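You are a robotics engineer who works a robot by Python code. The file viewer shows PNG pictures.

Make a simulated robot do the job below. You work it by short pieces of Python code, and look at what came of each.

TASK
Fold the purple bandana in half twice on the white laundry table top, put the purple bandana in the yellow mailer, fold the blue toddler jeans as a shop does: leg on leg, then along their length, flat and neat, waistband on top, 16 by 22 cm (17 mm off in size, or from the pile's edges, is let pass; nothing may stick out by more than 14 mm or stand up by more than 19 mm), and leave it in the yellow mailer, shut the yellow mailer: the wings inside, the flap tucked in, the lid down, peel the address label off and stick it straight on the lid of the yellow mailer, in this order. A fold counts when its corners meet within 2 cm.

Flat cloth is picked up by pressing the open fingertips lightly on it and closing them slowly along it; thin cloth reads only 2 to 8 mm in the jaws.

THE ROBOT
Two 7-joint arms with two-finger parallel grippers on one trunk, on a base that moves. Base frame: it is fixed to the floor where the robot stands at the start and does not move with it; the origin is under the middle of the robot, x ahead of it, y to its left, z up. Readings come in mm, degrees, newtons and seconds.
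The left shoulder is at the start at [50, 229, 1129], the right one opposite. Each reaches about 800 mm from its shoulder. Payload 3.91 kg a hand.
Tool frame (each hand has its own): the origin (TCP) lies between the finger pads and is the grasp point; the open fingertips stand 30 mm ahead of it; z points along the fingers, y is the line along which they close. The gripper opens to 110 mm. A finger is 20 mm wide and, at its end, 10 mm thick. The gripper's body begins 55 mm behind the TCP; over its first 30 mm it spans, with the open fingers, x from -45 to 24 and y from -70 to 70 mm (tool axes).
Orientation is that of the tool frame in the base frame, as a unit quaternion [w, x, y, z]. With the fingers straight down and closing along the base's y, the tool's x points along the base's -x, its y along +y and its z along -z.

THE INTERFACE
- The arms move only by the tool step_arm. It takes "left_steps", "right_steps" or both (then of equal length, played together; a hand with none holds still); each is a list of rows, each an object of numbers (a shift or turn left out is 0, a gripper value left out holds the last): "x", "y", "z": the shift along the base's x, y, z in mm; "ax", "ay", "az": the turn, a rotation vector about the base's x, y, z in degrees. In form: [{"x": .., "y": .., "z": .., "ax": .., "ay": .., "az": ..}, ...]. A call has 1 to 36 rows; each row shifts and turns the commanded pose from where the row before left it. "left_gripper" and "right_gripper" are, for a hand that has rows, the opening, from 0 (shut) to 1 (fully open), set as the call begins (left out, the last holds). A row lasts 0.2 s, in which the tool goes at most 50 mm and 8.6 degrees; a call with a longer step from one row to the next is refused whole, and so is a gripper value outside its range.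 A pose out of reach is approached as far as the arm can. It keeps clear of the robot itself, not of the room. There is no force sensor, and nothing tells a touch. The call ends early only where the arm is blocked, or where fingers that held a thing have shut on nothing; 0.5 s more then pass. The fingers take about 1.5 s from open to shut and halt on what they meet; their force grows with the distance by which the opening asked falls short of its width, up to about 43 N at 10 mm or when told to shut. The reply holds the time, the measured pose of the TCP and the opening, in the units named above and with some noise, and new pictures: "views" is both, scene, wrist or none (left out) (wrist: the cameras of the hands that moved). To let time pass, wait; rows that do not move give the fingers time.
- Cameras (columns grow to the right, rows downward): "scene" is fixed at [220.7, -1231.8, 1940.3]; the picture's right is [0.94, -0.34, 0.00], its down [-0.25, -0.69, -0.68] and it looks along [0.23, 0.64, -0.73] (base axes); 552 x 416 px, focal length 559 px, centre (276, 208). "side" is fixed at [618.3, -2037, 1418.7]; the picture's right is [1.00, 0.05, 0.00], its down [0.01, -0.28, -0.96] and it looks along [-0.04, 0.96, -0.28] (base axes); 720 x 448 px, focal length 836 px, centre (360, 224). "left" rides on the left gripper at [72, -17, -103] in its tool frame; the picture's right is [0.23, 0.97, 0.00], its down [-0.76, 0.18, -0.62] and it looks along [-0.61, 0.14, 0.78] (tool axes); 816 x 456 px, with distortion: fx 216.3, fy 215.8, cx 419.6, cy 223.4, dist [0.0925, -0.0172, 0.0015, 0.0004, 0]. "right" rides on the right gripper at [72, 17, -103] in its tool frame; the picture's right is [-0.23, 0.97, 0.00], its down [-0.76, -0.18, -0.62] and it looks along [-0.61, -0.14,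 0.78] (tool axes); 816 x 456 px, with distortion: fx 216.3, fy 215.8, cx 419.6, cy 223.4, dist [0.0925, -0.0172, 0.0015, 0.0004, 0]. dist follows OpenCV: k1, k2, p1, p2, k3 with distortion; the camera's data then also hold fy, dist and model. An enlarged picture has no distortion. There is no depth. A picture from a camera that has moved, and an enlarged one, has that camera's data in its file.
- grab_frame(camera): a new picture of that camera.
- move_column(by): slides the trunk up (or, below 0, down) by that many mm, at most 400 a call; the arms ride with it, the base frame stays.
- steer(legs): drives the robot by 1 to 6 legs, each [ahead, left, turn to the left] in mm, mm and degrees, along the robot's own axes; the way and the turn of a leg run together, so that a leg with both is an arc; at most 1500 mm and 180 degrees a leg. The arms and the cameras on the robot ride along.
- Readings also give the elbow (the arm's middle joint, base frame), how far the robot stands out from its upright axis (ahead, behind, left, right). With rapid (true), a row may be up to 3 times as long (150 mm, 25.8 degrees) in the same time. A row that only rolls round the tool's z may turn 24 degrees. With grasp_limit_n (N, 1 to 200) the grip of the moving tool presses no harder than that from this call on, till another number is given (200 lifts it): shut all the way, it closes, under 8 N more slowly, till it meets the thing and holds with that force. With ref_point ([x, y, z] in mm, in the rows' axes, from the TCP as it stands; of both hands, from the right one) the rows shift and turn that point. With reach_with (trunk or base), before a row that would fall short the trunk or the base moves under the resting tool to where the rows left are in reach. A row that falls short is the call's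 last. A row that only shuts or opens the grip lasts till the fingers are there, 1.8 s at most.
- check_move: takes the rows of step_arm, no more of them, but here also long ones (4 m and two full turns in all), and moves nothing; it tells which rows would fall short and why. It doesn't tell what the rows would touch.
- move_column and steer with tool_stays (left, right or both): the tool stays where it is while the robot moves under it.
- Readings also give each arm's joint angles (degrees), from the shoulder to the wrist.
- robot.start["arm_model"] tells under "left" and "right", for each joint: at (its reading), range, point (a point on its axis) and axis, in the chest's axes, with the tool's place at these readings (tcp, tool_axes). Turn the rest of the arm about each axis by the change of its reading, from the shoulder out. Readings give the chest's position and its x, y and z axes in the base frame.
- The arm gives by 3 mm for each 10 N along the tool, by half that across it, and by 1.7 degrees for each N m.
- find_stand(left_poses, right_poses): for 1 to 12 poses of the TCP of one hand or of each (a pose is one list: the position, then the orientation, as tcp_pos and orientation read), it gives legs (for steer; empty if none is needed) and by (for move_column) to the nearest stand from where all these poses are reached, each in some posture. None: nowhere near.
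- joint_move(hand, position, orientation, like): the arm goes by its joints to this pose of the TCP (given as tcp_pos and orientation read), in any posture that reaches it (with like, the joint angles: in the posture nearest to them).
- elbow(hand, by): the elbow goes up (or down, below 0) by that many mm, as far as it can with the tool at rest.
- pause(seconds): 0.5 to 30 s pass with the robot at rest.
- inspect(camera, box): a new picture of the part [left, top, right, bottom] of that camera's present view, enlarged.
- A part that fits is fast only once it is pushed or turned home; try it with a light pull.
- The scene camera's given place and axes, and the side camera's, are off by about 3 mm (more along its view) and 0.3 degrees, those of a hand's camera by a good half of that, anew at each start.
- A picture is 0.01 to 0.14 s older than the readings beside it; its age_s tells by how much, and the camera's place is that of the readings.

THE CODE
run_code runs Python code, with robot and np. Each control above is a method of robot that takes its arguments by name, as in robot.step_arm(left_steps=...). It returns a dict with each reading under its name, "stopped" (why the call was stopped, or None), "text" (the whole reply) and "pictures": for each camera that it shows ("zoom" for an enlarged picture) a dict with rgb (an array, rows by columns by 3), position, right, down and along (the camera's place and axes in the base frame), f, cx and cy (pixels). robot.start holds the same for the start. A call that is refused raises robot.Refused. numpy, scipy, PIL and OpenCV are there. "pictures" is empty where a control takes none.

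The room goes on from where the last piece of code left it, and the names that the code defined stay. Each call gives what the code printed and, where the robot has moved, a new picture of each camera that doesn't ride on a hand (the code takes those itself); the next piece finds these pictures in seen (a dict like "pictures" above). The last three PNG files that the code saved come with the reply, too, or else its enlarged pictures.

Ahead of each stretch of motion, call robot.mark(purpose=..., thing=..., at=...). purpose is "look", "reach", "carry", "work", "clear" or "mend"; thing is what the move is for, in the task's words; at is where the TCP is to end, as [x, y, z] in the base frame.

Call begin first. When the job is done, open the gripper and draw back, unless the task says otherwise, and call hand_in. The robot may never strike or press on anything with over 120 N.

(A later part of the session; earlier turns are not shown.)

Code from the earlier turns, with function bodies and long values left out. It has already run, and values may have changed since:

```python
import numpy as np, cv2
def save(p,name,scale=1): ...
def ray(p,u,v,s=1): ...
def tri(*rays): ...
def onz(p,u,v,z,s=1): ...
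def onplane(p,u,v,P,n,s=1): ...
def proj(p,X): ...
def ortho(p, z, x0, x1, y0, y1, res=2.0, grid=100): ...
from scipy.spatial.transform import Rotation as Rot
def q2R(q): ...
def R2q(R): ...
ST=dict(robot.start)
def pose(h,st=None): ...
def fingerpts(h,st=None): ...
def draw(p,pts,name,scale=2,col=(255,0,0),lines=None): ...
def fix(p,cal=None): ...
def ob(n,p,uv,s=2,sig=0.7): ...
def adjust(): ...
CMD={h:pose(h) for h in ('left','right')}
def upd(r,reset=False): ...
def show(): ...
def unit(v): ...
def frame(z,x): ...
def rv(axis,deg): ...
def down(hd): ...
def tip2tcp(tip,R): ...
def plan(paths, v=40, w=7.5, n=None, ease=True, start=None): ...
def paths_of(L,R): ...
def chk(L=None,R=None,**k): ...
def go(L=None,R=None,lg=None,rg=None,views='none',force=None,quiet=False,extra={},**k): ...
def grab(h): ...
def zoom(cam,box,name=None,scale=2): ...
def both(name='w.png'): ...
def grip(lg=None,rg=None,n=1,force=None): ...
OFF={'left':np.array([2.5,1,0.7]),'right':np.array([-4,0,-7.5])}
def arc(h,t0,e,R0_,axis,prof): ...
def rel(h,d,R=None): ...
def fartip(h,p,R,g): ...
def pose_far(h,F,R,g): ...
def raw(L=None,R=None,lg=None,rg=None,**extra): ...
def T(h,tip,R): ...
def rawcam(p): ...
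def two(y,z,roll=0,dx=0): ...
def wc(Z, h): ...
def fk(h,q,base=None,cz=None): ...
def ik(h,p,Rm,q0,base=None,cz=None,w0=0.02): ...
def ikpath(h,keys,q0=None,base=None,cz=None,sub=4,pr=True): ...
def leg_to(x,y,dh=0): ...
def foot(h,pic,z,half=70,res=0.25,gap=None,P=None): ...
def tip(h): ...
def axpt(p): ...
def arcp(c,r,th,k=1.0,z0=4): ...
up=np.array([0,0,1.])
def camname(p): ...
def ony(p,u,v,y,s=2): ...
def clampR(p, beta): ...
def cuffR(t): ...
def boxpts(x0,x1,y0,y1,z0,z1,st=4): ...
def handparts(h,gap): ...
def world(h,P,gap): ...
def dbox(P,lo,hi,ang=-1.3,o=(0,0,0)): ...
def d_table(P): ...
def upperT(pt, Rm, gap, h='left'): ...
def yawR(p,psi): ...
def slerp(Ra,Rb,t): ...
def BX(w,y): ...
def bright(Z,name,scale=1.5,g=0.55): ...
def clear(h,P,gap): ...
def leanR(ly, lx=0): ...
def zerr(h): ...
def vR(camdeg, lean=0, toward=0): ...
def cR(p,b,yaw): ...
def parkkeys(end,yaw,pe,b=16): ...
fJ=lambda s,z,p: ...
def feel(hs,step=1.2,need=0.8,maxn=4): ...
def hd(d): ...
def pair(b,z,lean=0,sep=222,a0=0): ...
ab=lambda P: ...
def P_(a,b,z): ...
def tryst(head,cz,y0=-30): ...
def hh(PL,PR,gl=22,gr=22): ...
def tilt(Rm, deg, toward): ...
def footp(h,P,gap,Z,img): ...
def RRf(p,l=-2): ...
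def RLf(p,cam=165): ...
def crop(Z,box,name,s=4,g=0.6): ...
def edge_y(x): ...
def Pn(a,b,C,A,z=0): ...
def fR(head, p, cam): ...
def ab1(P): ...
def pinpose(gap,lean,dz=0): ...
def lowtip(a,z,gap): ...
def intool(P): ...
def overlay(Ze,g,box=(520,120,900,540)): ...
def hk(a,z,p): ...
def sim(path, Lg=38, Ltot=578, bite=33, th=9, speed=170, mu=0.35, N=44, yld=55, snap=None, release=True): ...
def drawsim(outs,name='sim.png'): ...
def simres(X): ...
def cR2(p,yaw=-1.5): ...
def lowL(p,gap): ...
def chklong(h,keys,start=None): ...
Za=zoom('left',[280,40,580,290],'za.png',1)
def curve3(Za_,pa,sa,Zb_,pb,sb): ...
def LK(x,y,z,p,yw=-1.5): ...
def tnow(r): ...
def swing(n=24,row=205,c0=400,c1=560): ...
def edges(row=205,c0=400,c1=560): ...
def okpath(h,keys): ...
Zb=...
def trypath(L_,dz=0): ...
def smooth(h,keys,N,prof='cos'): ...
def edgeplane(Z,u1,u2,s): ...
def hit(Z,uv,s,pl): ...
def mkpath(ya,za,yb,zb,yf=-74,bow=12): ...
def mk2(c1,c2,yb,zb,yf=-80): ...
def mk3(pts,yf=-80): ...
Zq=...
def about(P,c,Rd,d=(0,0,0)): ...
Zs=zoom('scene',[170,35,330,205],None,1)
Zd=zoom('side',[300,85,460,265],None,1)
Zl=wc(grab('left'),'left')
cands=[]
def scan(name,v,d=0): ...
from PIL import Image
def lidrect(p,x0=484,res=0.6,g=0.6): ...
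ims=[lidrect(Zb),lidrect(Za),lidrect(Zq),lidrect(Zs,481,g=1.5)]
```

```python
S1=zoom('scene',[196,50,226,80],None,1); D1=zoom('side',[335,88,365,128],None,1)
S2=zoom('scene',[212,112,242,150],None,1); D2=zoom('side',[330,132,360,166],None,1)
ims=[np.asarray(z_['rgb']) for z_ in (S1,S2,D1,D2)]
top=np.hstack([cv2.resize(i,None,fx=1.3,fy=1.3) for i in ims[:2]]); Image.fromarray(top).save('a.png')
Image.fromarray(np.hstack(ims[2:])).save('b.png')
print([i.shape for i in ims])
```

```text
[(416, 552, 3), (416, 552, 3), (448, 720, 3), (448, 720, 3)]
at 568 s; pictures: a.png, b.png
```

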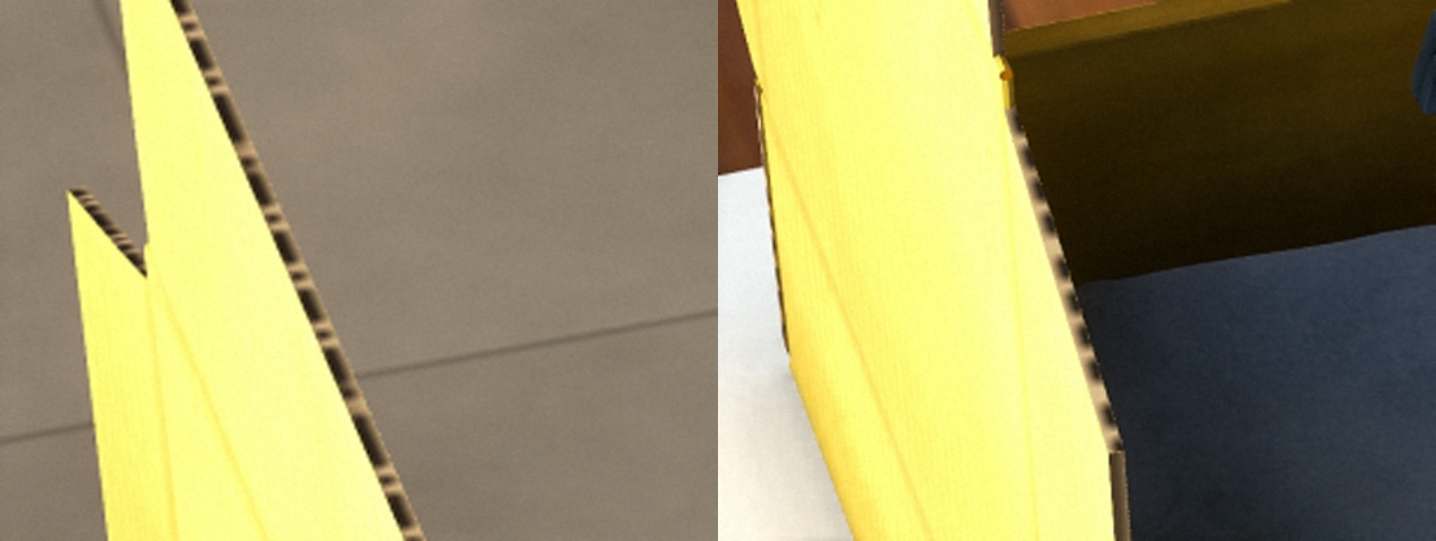

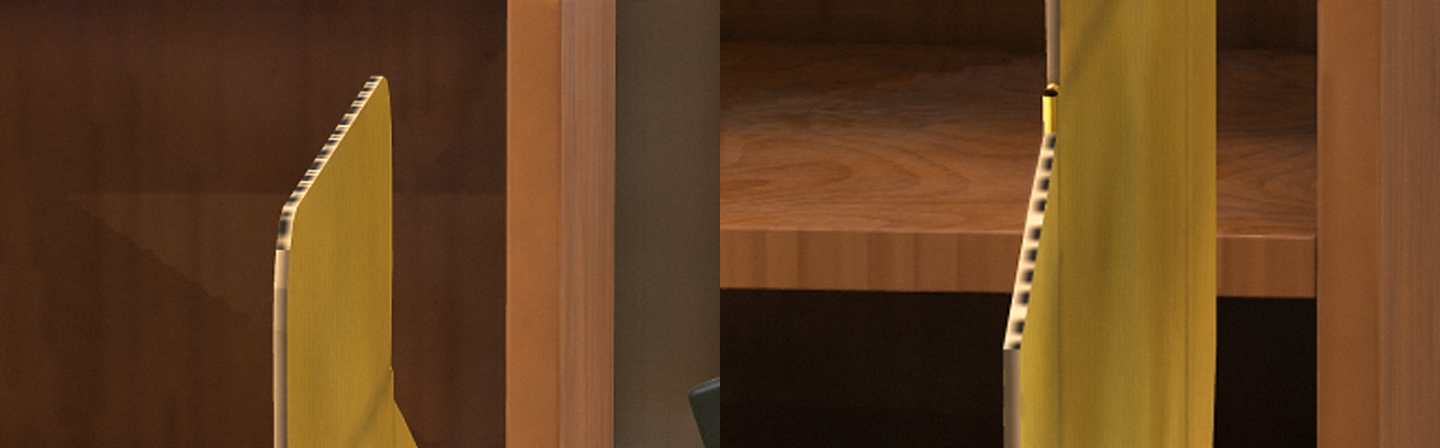

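```python
o=718
print('-y wing top outer', tri(ray(S2,1117-o,451,1.3),ray(D2,1012-720,349,1)))
print('-y wing root top', tri(ray(S2,1010-o,108,1.3),ray(D2,1049-720,133,1)))
print('-y flap crease end', tri(ray(S2,1003-o,62,1.3),ray(D2,1053-720,87,1)))
print('+y wing top outer', tri(ray(S1,75,190,1.3),ray(Zd,596,213,2)))
print('+y crease end', tri(ray(S1,150,245,1.3),ray(D1,388,368,1)))
print('flap top -y', tri(ray(Zs,478,320,2.4),ray(D1,288,207,1)))
print('flap top +y', tri(ray(Zs,359,59,2.4),ray(D1,378,76,1)))
print('back -y corner', tri(ray(Zs,527,833,2.4),ray(Zd,533,684,2)),'front', tri(ray(Zs,942,742,2.4),ray(Zd,966,696,2)))
```

```text
-y wing top outer (array([ 479.7, -196. , 1026.6]), [0.1, 0.1])
-y wing root top (array([ 481.5, -128.1, 1051. ]), [0.2, 0.2])
-y flap crease end (array([ 481.9, -124.3, 1058.4]), [0.1, 0.1])
+y wing top outer (array([ 491.5,  194.1, 1027.7]), [1.0, 1.0])
+y crease end (array([ 489.1,  127.3, 1057.9]), [0.2, 0.2])
flap top -y (array([ 482.7, -111.3, 1131.1]), [0.1, 0.1])
flap top +y (array([ 488. ,  106.9, 1128.4]), [0.4, 0.4])
back -y corner (array([ 479.8, -137.3,  859.1]), [0.7, 0.7]) front (array([ 686.5, -144.3,  858.9]), [0.4, 0.4])
at 568 s; pictures: none, as the robot has not moved
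```

```python
BO=np.array([485.5,0.3,858.5]); BA=-1.8
RB=rv(up,BA)
def Bx(x,t,z): return BO+RB@np.array([x,t,z],float)
def wingE(phi):
    f=np.radians(phi); return np.array([0,126.])+70*np.array([np.sin(f),np.cos(f)])+1.5*np.array([-np.cos(f),np.sin(f)])
def plier(sg,psi,tP,g,xP=0.0,back=0.0,s=127,pitch=0):
    p=np.radians(psi); u=np.array([-np.cos(p),-np.sin(p)]); n=np.array([-np.sin(p),np.cos(p)])
    c=np.array([xP,tP])+g/2*n-back*u
    z=RB@np.array([u[0],sg*u[1],0]); z=np.cos(np.radians(pitch))*z-np.sin(np.radians(pitch))*up
    return T('right' if sg>0 else 'left',Bx(c[0],sg*c[1],s),frame(z,up))
def tPfor(phi,psi,g,xP=0):
    p=np.radians(psi); n=np.array([-np.sin(p),np.cos(p)]); E=wingE(phi)
    t=E[1]-(g-(E[0]-xP)*n[0])/n[1]; a=(E[0]-xP)*np.cos(p)+(E[1]-t)*np.sin(p); return t,a
G=104
for phi,psi in [(0,30),(10,21),(20,13),(30,6),(42,0)]: print(phi,psi,np.round(tPfor(phi,psi,G),1))
t0=tPfor(0,30,G)[0]
for sg,h in ((-1,'left'),(1,'right')):
    ks=[plier(sg,30,t0+9,G,back=70),plier(sg,30,t0+9,G,back=4),plier(sg,13,tPfor(20,13,G)[0],G),plier(sg,0,tPfor(42,0,G)[0],G),plier(sg,0,76,38,xP=5)]
    print(h,okpath(h,ks)[:300]); ikpath(h,ks)
print(hh(plier(-1,0,76,38,xP=5),plier(1,0,76,38,xP=5),38,38))
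```

```text
0 30 [76.8 58.3]
10 21 [79.7 51.4]
20 13 [80.4 47.1]
30 6 [79.3 44.8]
42 0 [75.  45.7]
left left hand would fall short: row 1, 2, 3, 4, 5 (row 1: joint 5 at its end (1 is at the shoulder); short by 60.0 mm and 26.0 degrees; another posture of the arm reaches the last pose; with reach_with the robot looks for a place from which the rows are in reach)
left [ 544. -181.  985.] q [  34.    0.  -24.   76. -148.   18.  -17.] err 0.0 0.0 elb [ 969. -406.  913.]
left [ 488. -146.  985.] q [  48.   -4.  -27.   52. -129.    9.  -34.] err 0.0 0.0 elb [ 919. -377.  965.]
left [ 502. -136.  985.] q [  40.  -20.   -5.   55. -161.    5.  -31.] err 6.7 6.6 elb [ 961. -304.  950.]
left [ 515. -126.  985.] q [ 53.  -8. -55.  53. -50. -47. -94.] err 0.0 0.0 elb [ 911. -351.  984.]
left [521. -94. 985.] q [ 63. -10. -76.  46. -36. -55. -83.] err 0.0 0.0 elb [ 890. -338. 1025.]
right every row is in reach
right [553. 181. 993.] q [ 36.  33.  -9.  64. -70.  39. -75.] err 0.0 0.0 elb [1014.  211.  960.]
right [495. 150. 993.] q [ 49.  25. -12.  46. -70.  40. -83.] err 0.0 0.0 elb [956. 173. 989.]
right [509. 139. 993.] q [  38.   26.  -16.   68. -109.   15.  -39.] err 0.0 0.0 elb [993. 174. 950.]
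right [521. 128. 993.] q [  34.   -2.   15.   77. -150.   25.  -38.] err 0.0 0.0 elb [989.  39. 913.]
right [525.  96. 993.] q [  33.   -9.   18.   80. -155.   25.  -40.] err 0.0 0.0 elb [991.   3. 913.]
(78, 'rail', 'rail')
at 568 s; pictures: scene, side
```

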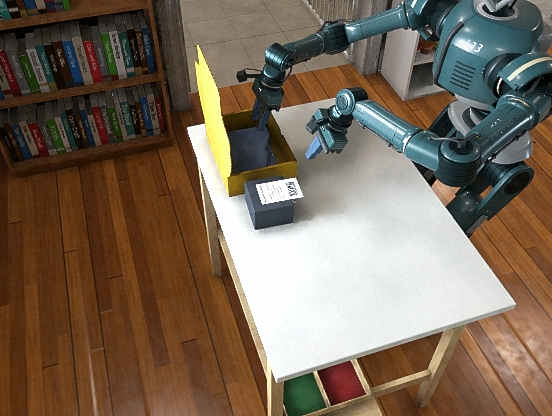

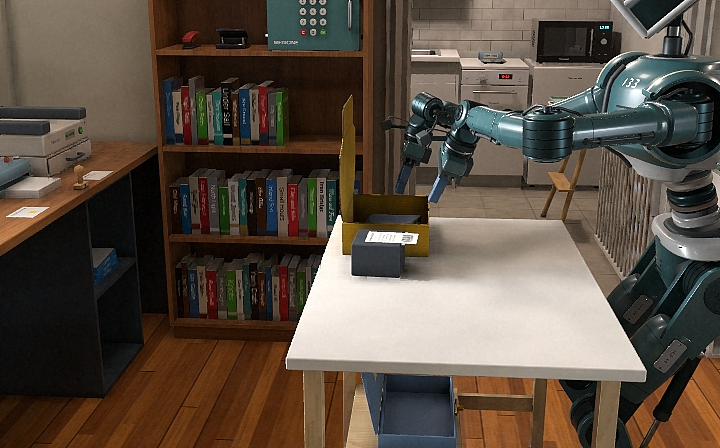

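```python
PT=22
def pl(sg,psi,tP,g,xP=0.0,back=0.0): return plier(sg,psi,tP,g,xP,back+10*np.sin(np.radians(PT)),s=120,pitch=PT)
KS={}
for sg,h in ((-1,'left'),(1,'right')):
    ks=[pl(sg,30,t0+9,G,back=70),pl(sg,30,t0+9,G,back=4),pl(sg,13,tPfor(20,13,G)[0],G),pl(sg,0,tPfor(42,0,G)[0],G),pl(sg,0,76,38,xP=5)]
    KS[h]=ks
    print(h,okpath(h,ks)[:300]); ikpath(h,ks)
    for k in ks[1:]:
        W=world(h,k,G); print({n:round(float(((v-BO)@RB)[:,0].min())) for n,v in W.items()})
```

```text
left every row is in reach
left [ 545. -182.  989.] q [  74.   24.  -84.   79. -155.   31.   57.] err 0.0 0.0 elb [ 873. -516. 1082.]
left [ 489. -147.  989.] q [  75.   10.  -80.   56. -142.   24.   39.] err 0.0 0.0 elb [ 858. -444. 1081.]
left [ 504. -137.  989.] q [  86.    5. -104.   60. -159.   41.   87.] err 0.0 0.0 elb [ 848. -416. 1133.]
left [ 517. -126.  989.] q [  92.   -5. -117.   57. -150.   53.  101.] err 0.0 0.0 elb [ 852. -365. 1164.]
left [523. -94. 989.] q [  91.  -10. -117.   51. -148.   54.   99.] err 0.0 0.0 elb [ 859. -336. 1156.]
{'f+': 3, 'f-': -54, 'rail': 8, 'back': 47, 'cam': 27, 'wrist': 62}
{'f+': 0, 'f-': -26, 'rail': 45, 'back': 72, 'cam': 57, 'wrist': 97}
{'f+': 0, 'f-': 0, 'rail': 74, 'back': 90, 'cam': 79, 'wrist': 120}
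{'f+': 5, 'f-': 5, 'rail': 79, 'back': 95, 'cam': 84, 'wrist': 125}
right every row is in reach
right [555. 182. 997.] q [ 50.  47. -35.  68. -85.  40. -41.] err 0.0 0.0 elb [1008.  264. 1030.]
right [496. 150. 997.] q [ 60.  36. -40.  51. -85.  40. -47.] err 0.0 0.0 elb [ 951.  217. 1045.]
right [510. 139. 997.] q [  56.   41.  -47.   71. -128.   30.    9.] err 0.0 0.0 elb [ 975.  239. 1036.]
right [523. 128. 997.] q [  54.   39.  -47.   80. -159.   42.   41.] err 0.0 0.0 elb [ 976.  231. 1023.]
right [527.  96. 997.] q [  72.   44.  -78.   82. -161.   41.   67.] err 0.3 0.4 elb [ 958.  247. 1089.]
{'f+': -54, 'f-': 3, 'rail': 8, 'back': 47, 'cam': 27, 'wrist': 62}
{'f+': -26, 'f-': 0, 'rail': 45, 'back': 72, 'cam': 57, 'wrist': 97}
{'f+': 0, 'f-': 0, 'rail': 74, 'back': 90, 'cam': 79, 'wrist': 120}
{'f+': 5, 'f-': 5, 'rail': 79, 'back': 95, 'cam': 84, 'wrist': 125}
at 568 s; pictures: scene, side
```

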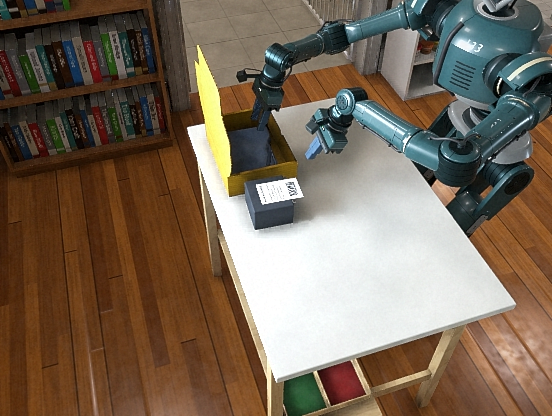

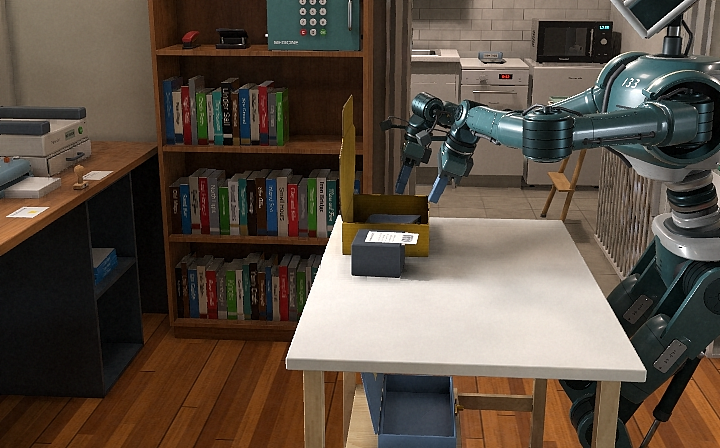

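```python
PT=24
kL=pl(-1,30,t0+10,G,back=78); kR=pl(1,30,t0+10,G,back=78)
robot.mark(purpose='reach', thing='wings of the yellow mailer', at=[float(v) for v in np.round(kR[0])])
N=14
PL=smooth('left',[(kL[0]+np.array([55,-25,0]),slerp(CMD['left'][1],kL[1],0.6)),kL],N,'cos')
PR=smooth('right',[(kR[0]+np.array([45,-45,-5]),slerp(CMD['right'][1],kR[1],0.65)),kR],N,'cos')
print([clear('left',a,G)['lid'][0] for a in PL],[clear('right',a,G)['lid'][0] for a in PR])
print([min(v[0] for k_,v in clear('right',a,G).items() if k_!='lid') for a in PR],[min(v[0] for k_,v in clear('left',a,G).items() if k_!='lid') for a in PL])
def mxstep(h,P):
    Q=[CMD[h]]+list(P); return max(np.linalg.norm(Q[i+1][0]-Q[i][0]) for i in range(len(P))).round(1), max(np.degrees(Rot.from_matrix(Q[i+1][1]@Q[i][1].T).magnitude()) for i in range(len(P))).round(1)
print(mxstep('left',PL),mxstep('right',PR))
print(okpath('left',PL)[:200],okpath('right',PR)[:200])
```

```text
[156, 154, 151, 145, 137, 128, 103, 79, 58, 40, 29, 23, 21, 21] [63, 64, 67, 72, 79, 87, 78, 67, 54, 40, 31, 27, 26, 26]
[72, 73, 69, 65, 67, 78, 90, 103, 109, 109, 110, 110, 110, 110] [71, 71, 71, 72, 80, 88, 96, 101, 106, 110, 111, 111, 110, 110]
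(np.float64(22.5), np.float64(7.5)) (np.float64(29.8), np.float64(7.6))
every row is in reach every row is in reach
at 568 s; pictures: scene, side
```

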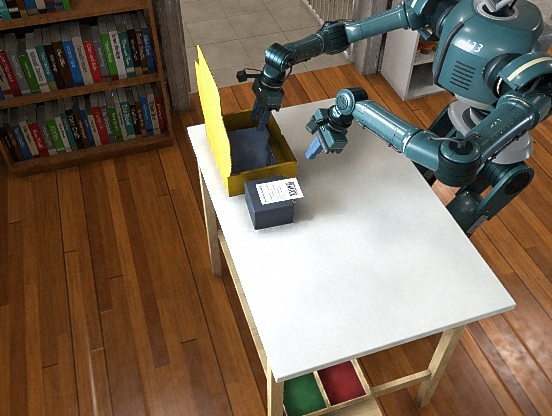

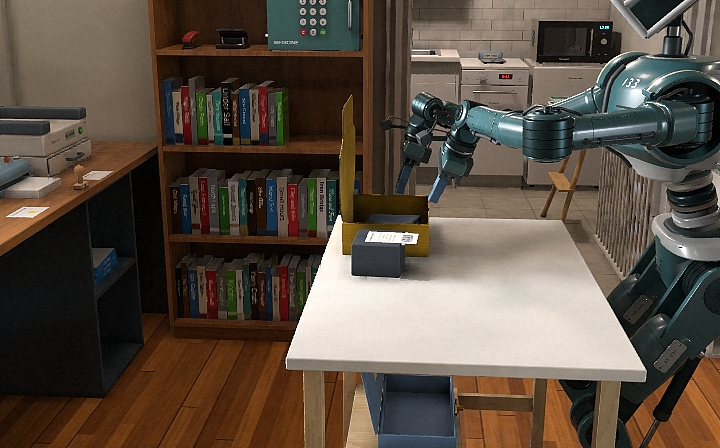

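```python
r=raw(L=PL,R=PR,lg=G,rg=G)
Zl=wc(grab('left'),'left'); Zr=wc(grab('right'),'right')
def mark_pts(Z,pts,s=1.5,g=0.6):
    im=cv2.resize((255*(np.asarray(Z['rgb'])/255.)**g).astype(np.uint8),None,fx=s,fy=s,interpolation=cv2.INTER_CUBIC)
    for u,v in proj(Z,np.array(pts)): 
        if abs(u)<5000 and abs(v)<5000: cv2.circle(im,(int(u*s),int(v*s)),3,(255,0,0),1)
    return im
lp=[Bx(1.5,sg*t,z) for sg in (-1,1) for t,z in [(196,168),(196,130),(196,90),(126,192),(126,100),(126,2)]]+[Bx(203,sg*141,0) for sg in(-1,1)]
Image.fromarray(mark_pts(Zl,lp)).save('a.png'); Image.fromarray(mark_pts(Zr,lp)).save('b.png')
```

```text
left [ 552.  -185.6  990.6] err [0.1 1.2 0.6] [-0.2 -0.1  0.1] gap 104.4 elb [870.1, -520.0, 1113.9] q [81.2, 24.9, -93.5, 80.6, -152.1, 30.4, 63.1]
right [561.8 185.  997.8] err [ 0.2 -1.3 -0.5] [ 0.3  0.  -0.3] gap 104.0 elb [1009.8, 256.0, 1017.0] q [46.8, 44.5, -26.8, 69.6, -93.9, 45.9, -37.9]
t 571.3 base [1217.4, -193.2, 177.6] chest [1219.7, -193.0, 1159.7] out [730.0, 300.0, 410.0, 510.0] stopped None
at 571 s; pictures: scene, side, a.png, b.png
```

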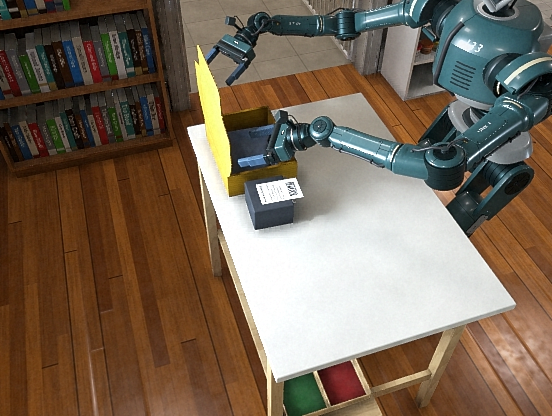

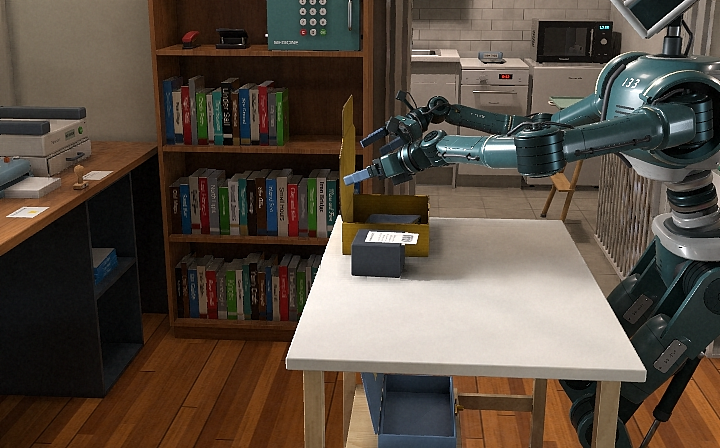

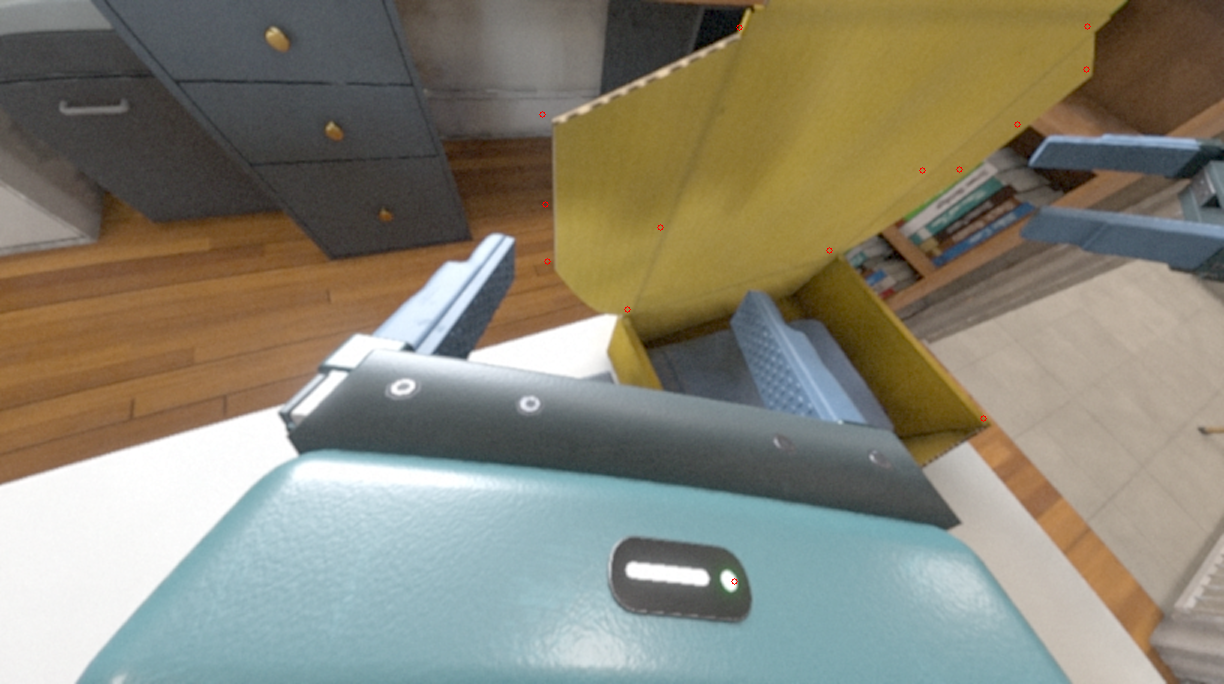

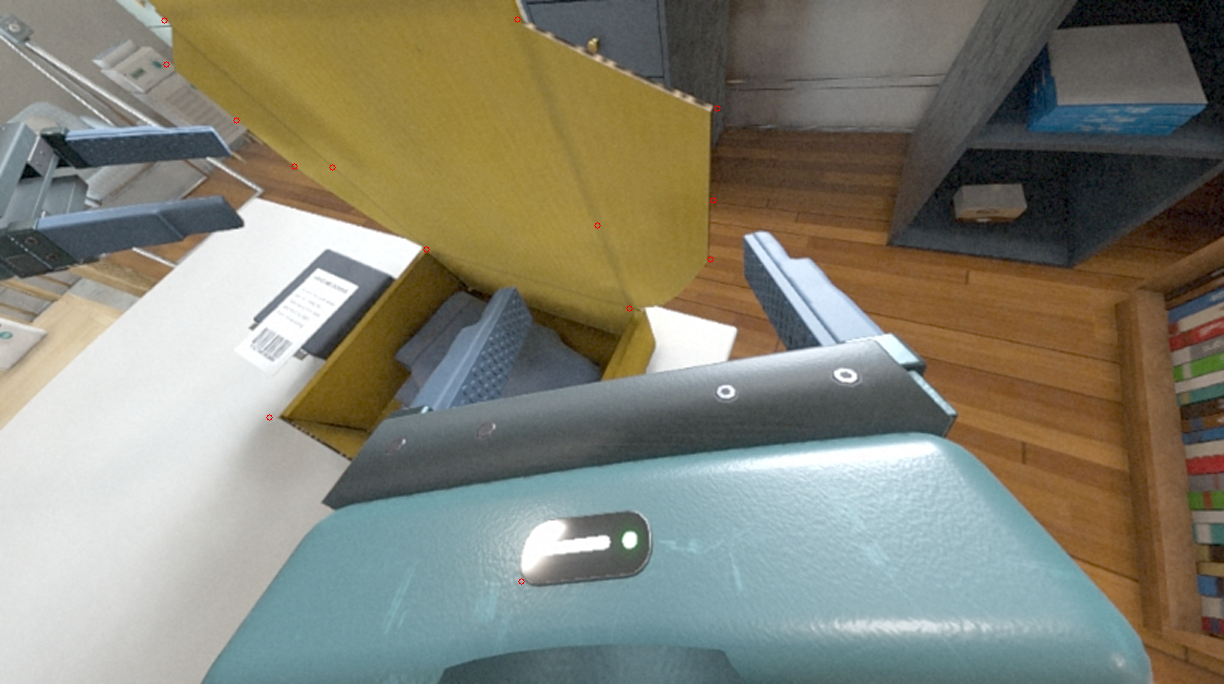

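```python
kL=pl(-1,30,t0+9,G,back=8); kR=pl(1,30,t0+9,G,back=8)
r=raw(L=smooth('left',[kL],7,'cos'),R=smooth('right',[kR],7,'cos'))
def tipcorners(h):
    p,R_=pose(h); g=ST[h+'_finger_gap']/2
    return np.array([p+OFF[h]+R_@np.array([a,sg*(g+b),30]) for sg in(-1,1) for a in(-10,10) for b in (0,10)])
Zd=zoom('side',[320,125,400,195],None,1); Zs=zoom('scene',[190,30,290,175],None,1)
cs=np.vstack([tipcorners('left'),tipcorners('right')])
Image.fromarray(mark_pts(Zd,cs,2,0.7)).save('a.png')
Zs1=zoom('scene',[205,135,255,180],None,1); Zs2=zoom('scene',[185,40,235,90],None,1)
Image.fromarray(np.hstack([mark_pts(Zs1,cs,1.4,0.8),mark_pts(Zs2,cs,1.4,0.8)])).save('b.png')
Zl=wc(zoom('left',[280,60,560,280],None,1),'left'); Zr=wc(zoom('right',[280,60,560,280],None,1),'right')
Image.fromarray(np.hstack([mark_pts(Zl,lp,0.9),mark_pts(Zr,lp,0.9)])).save('c.png')
```

```text
left [ 492.7 -148.9  990.8] err [0.2 0.  0.8] [-0.2 -0.1  0.2] gap 104.4 elb [852.9, -445.0, 1125.0] q [84.1, 10.6, -98.1, 55.8, -136.9, 20.4, 52.2]
right [499.9 151.  998. ] err [-0.  -1.2 -0.3] [ 0.3  0.2 -0.3] gap 104.0 elb [949.8, 205.9, 1033.9] q [58.3, 32.8, -30.9, 51.6, -96.2, 45.4, -44.1]
t 573.2 base [1217.4, -193.2, 177.6] chest [1219.7, -193.1, 1159.7] out [790.0, 300.0, 340.0, 460.0] stopped None
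at 573 s; pictures: scene, side, a.png, b.png, c.png
```

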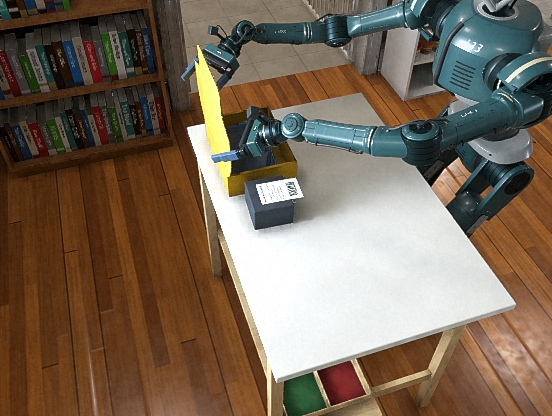

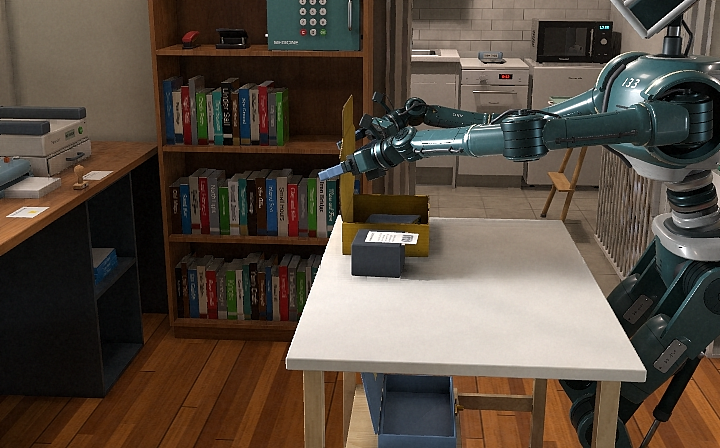

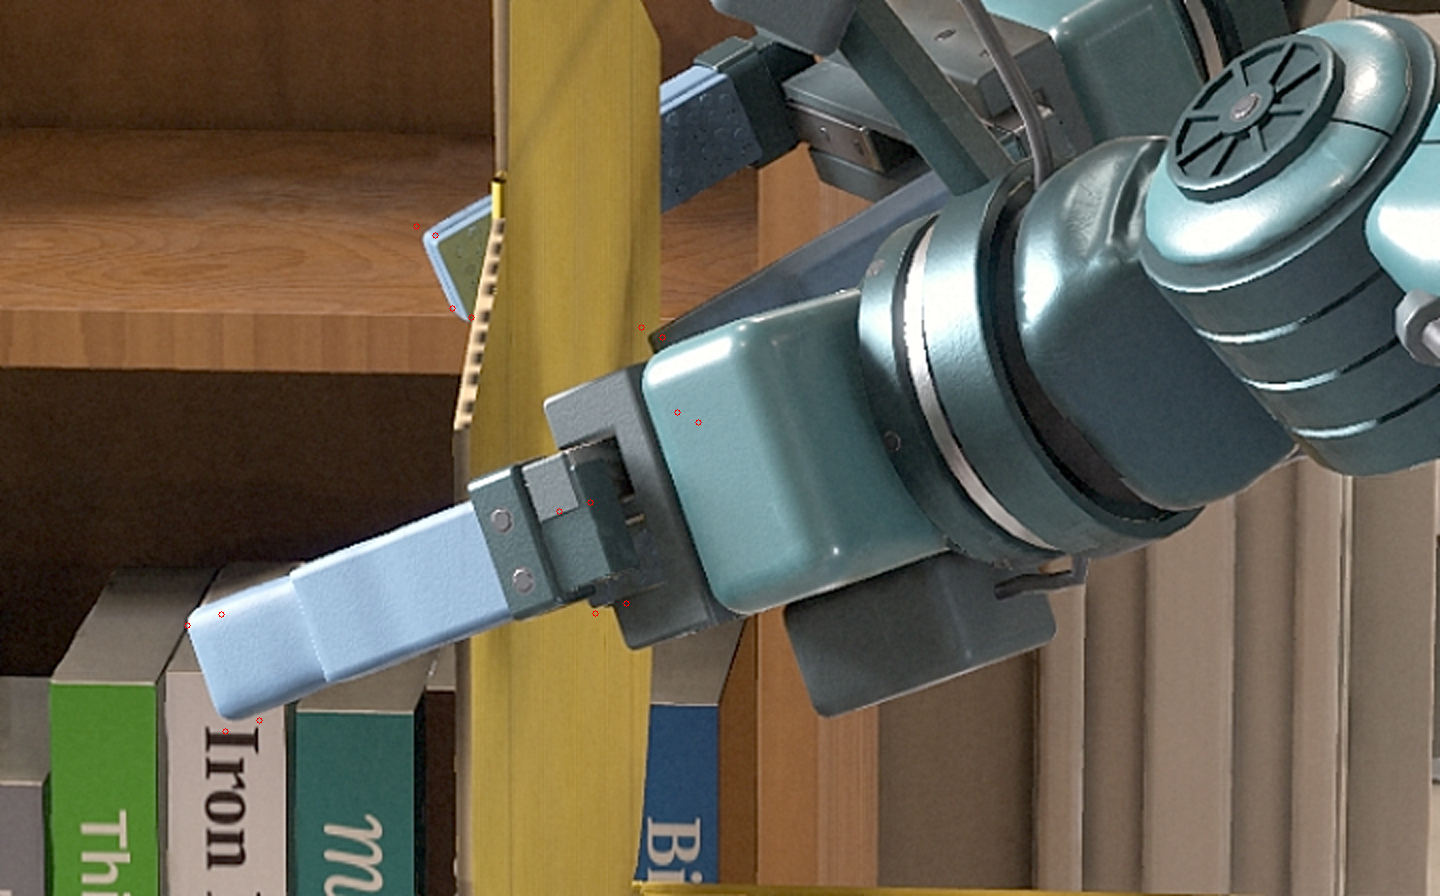

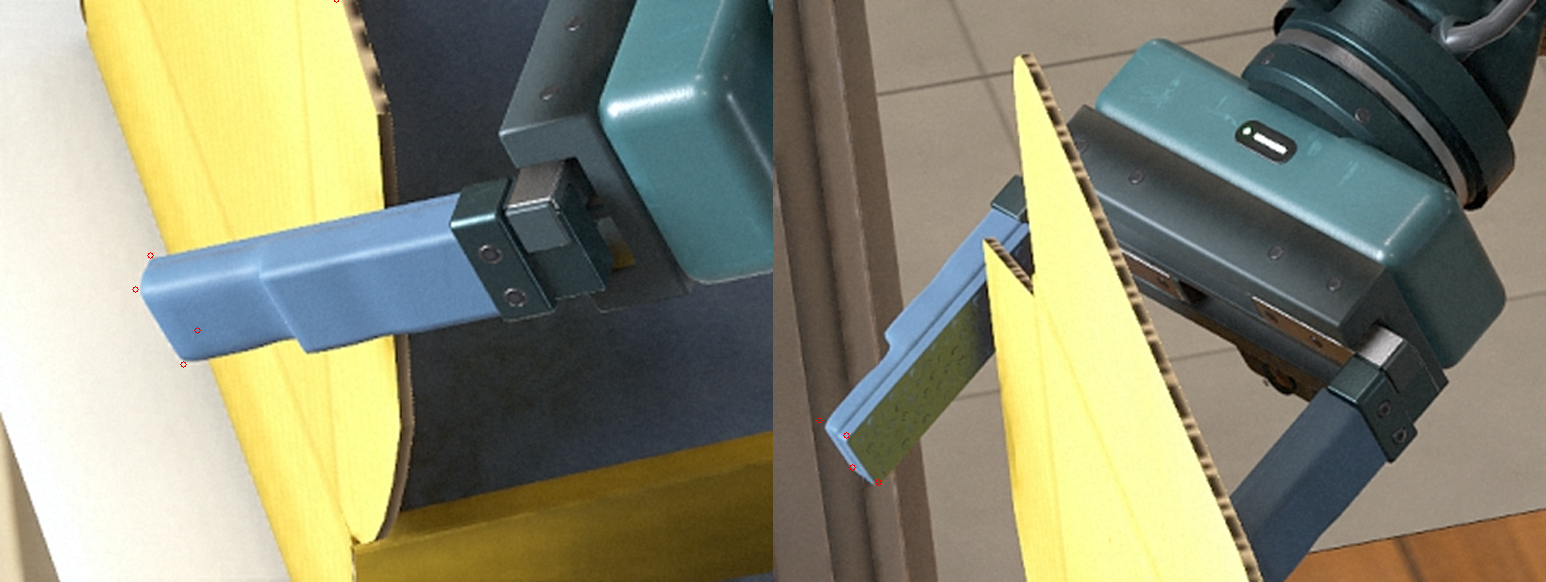

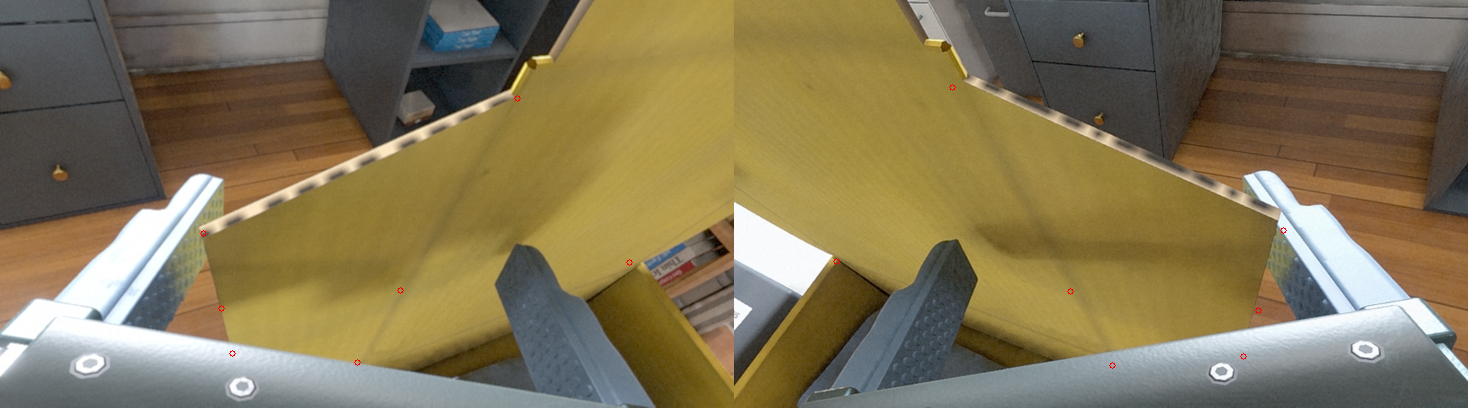

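```python
XP={-1:0.0,1:-2.0}
def ph1(sg,lst): return [pl(sg,psi,tPfor(phi,psi,G)[0]-(1.0 if sg>0 else 0),G,xP=XP[sg]) for phi,psi in lst]
robot.mark(purpose='work', thing='wings of the yellow mailer', at=[float(v) for v in np.round(KS['right'][-1][0])])
lst=[(0,30),(10,21),(20,13),(30,6),(42,0)]
N=14
PL=smooth('left',ph1(-1,lst),N,'trap'); PR=smooth('right',ph1(1,lst),N,'trap')
print(mxstep('left',PL),mxstep('right',PR),okpath('left',PL)[:200],okpath('right',PR)[:200])
```

```text
(np.float64(7.6), np.float64(3.4)) (np.float64(8.8), np.float64(3.4)) every row is in reach every row is in reach
at 573 s; pictures: scene, side
```

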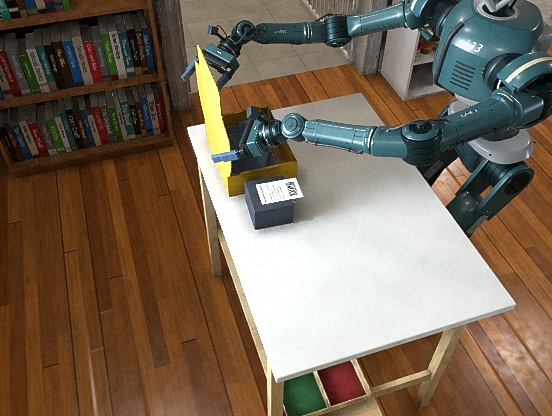

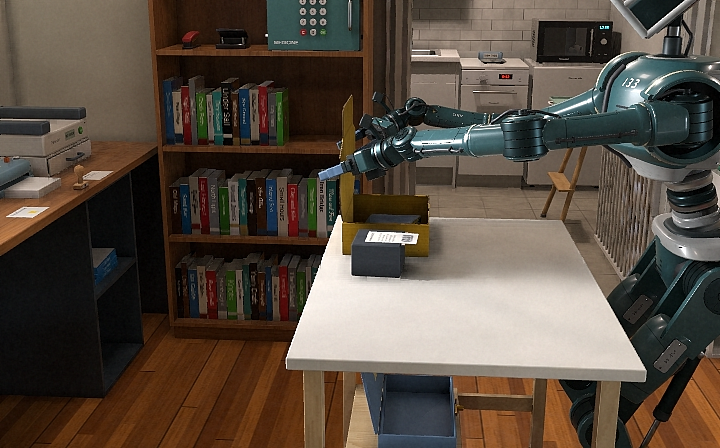

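```python
r=raw(L=PL,R=PR)
def look(zb=(250,0,590,290)):
    global Zl,Zr,Zs,Zd
    Zl=wc(zoom('left',list(zb),None,1),'left'); Zr=wc(zoom('right',list(zb),None,1),'right')
    f=lambda Z,s: cv2.resize((255*(np.asarray(Z['rgb'])/255.)**0.6).astype(np.uint8),None,fx=s,fy=s,interpolation=cv2.INTER_CUBIC)
    Image.fromarray(np.hstack([f(Zl,1),f(Zr,1)])).save('c.png')
    Zs=zoom('scene',[170,35,330,205],None,1); bright(Zs,'a.png',2,0.9)
    Zd=zoom('side',[310,90,450,260],None,1); bright(Zd,'b.png',1.6,0.7)
look()
```

```text
left [ 516.6 -127.9  989.8] err [ 0.1 -1.8 -0.2] [ 0.1  0.1 -0. ] gap 104.7 elb [853.9, -378.0, 1127.0] q [85.0, -1.8, -100.9, 55.6, -156.9, 56.4, 88.3]
right [521.  127.6 997.3] err [ 0.6  0.6 -1. ] [ 0.1  0.  -0. ] gap 104.7 elb [973.0, 199.0, 990.9] q [48.2, 31.4, -31.9, 78.2, -159.0, 47.3, 26.6]
t 576.3 base [1217.4, -193.2, 177.6] chest [1219.7, -193.0, 1157.8] out [740.0, 300.0, 300.0, 450.0] stopped None
at 576 s; pictures: scene, side, c.png, a.png, b.png
```

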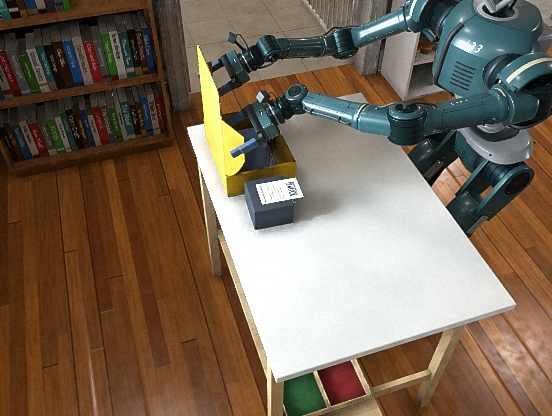

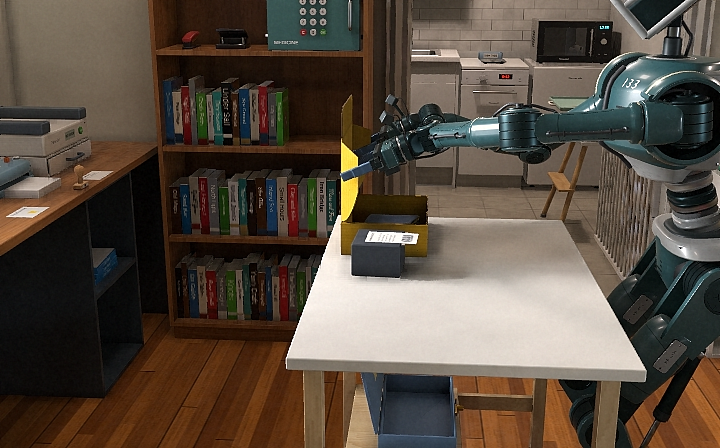

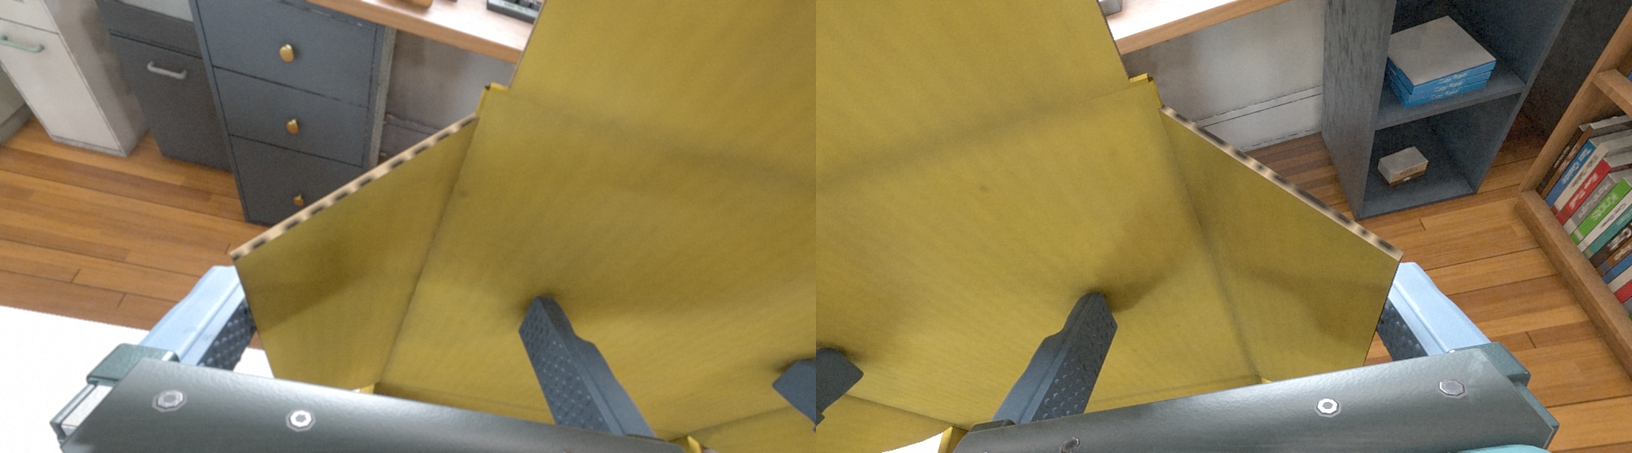

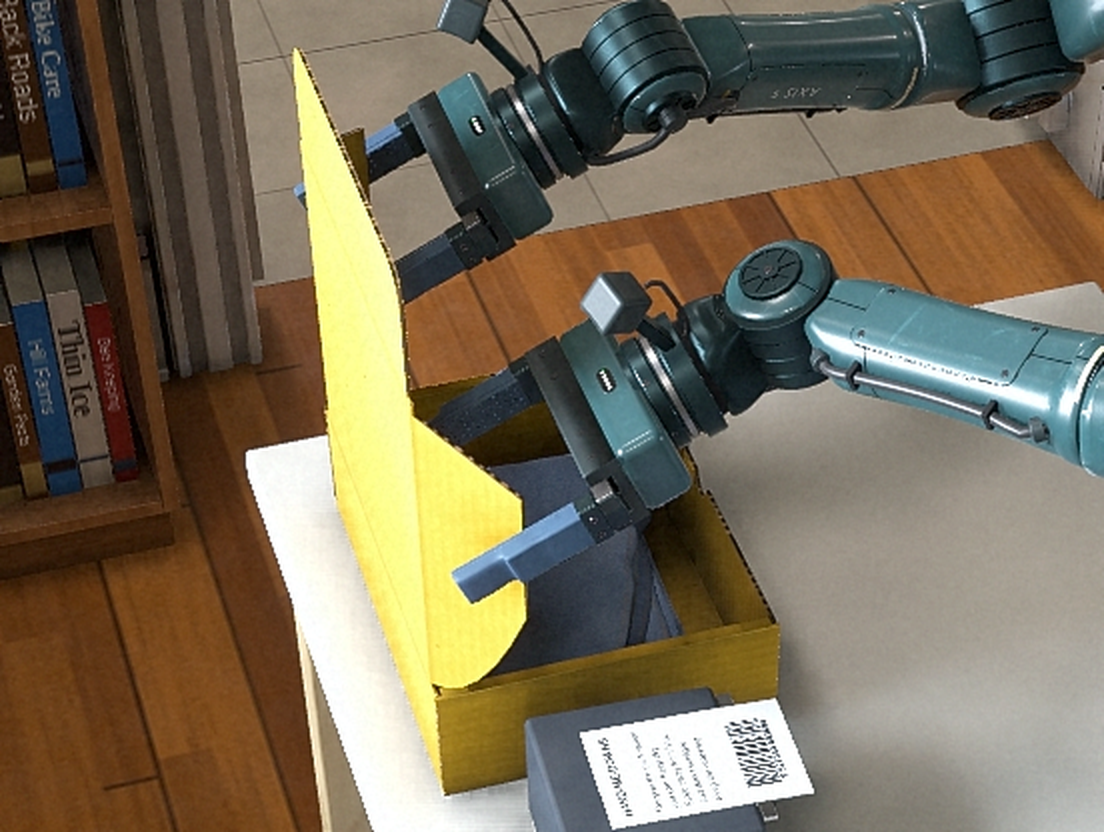

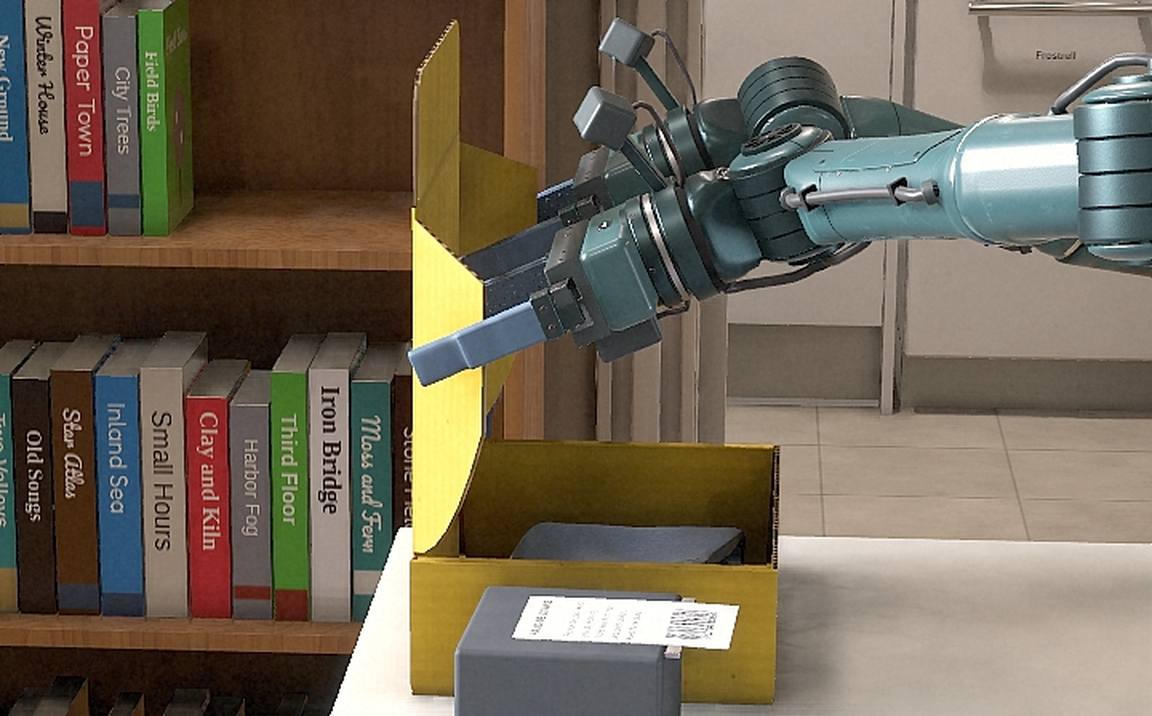

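```python
def boxcorners():
    S=zoom('scene',[222,160,304,200],None,1); D=zoom('side',[335,188,435,230],None,1)
    bright(S,'a.png',2.4,0.7); bright(D,'b.png',2,0.7); return S,D
S,D=boxcorners()
print(proj(S,np.array([Bx(-1.5,-138,0.5),Bx(205,-138,0.5)]))*2.4, proj(D,np.array([Bx(-1.5,-138,0.5),Bx(205,-138,0.5),Bx(205,138,0.5)]))*2)
print((np.array([479.8,-137.3,859.1])-BO)@RB,(np.array([686.5,-144.3,858.9])-BO)@RB)
```

```text
[[  82.91743054  447.57478324]
 [1216.80039412  198.9315975 ]] [[ 102.35891183  643.86324929]
 [1358.99336986  673.37285273]
 [1361.85383858  251.11760859]]
[  -1.37506694 -137.71114403    0.6       ] [ 205.4428144  -138.21508605    0.4       ]
at 576 s; pictures: a.png, b.png
```

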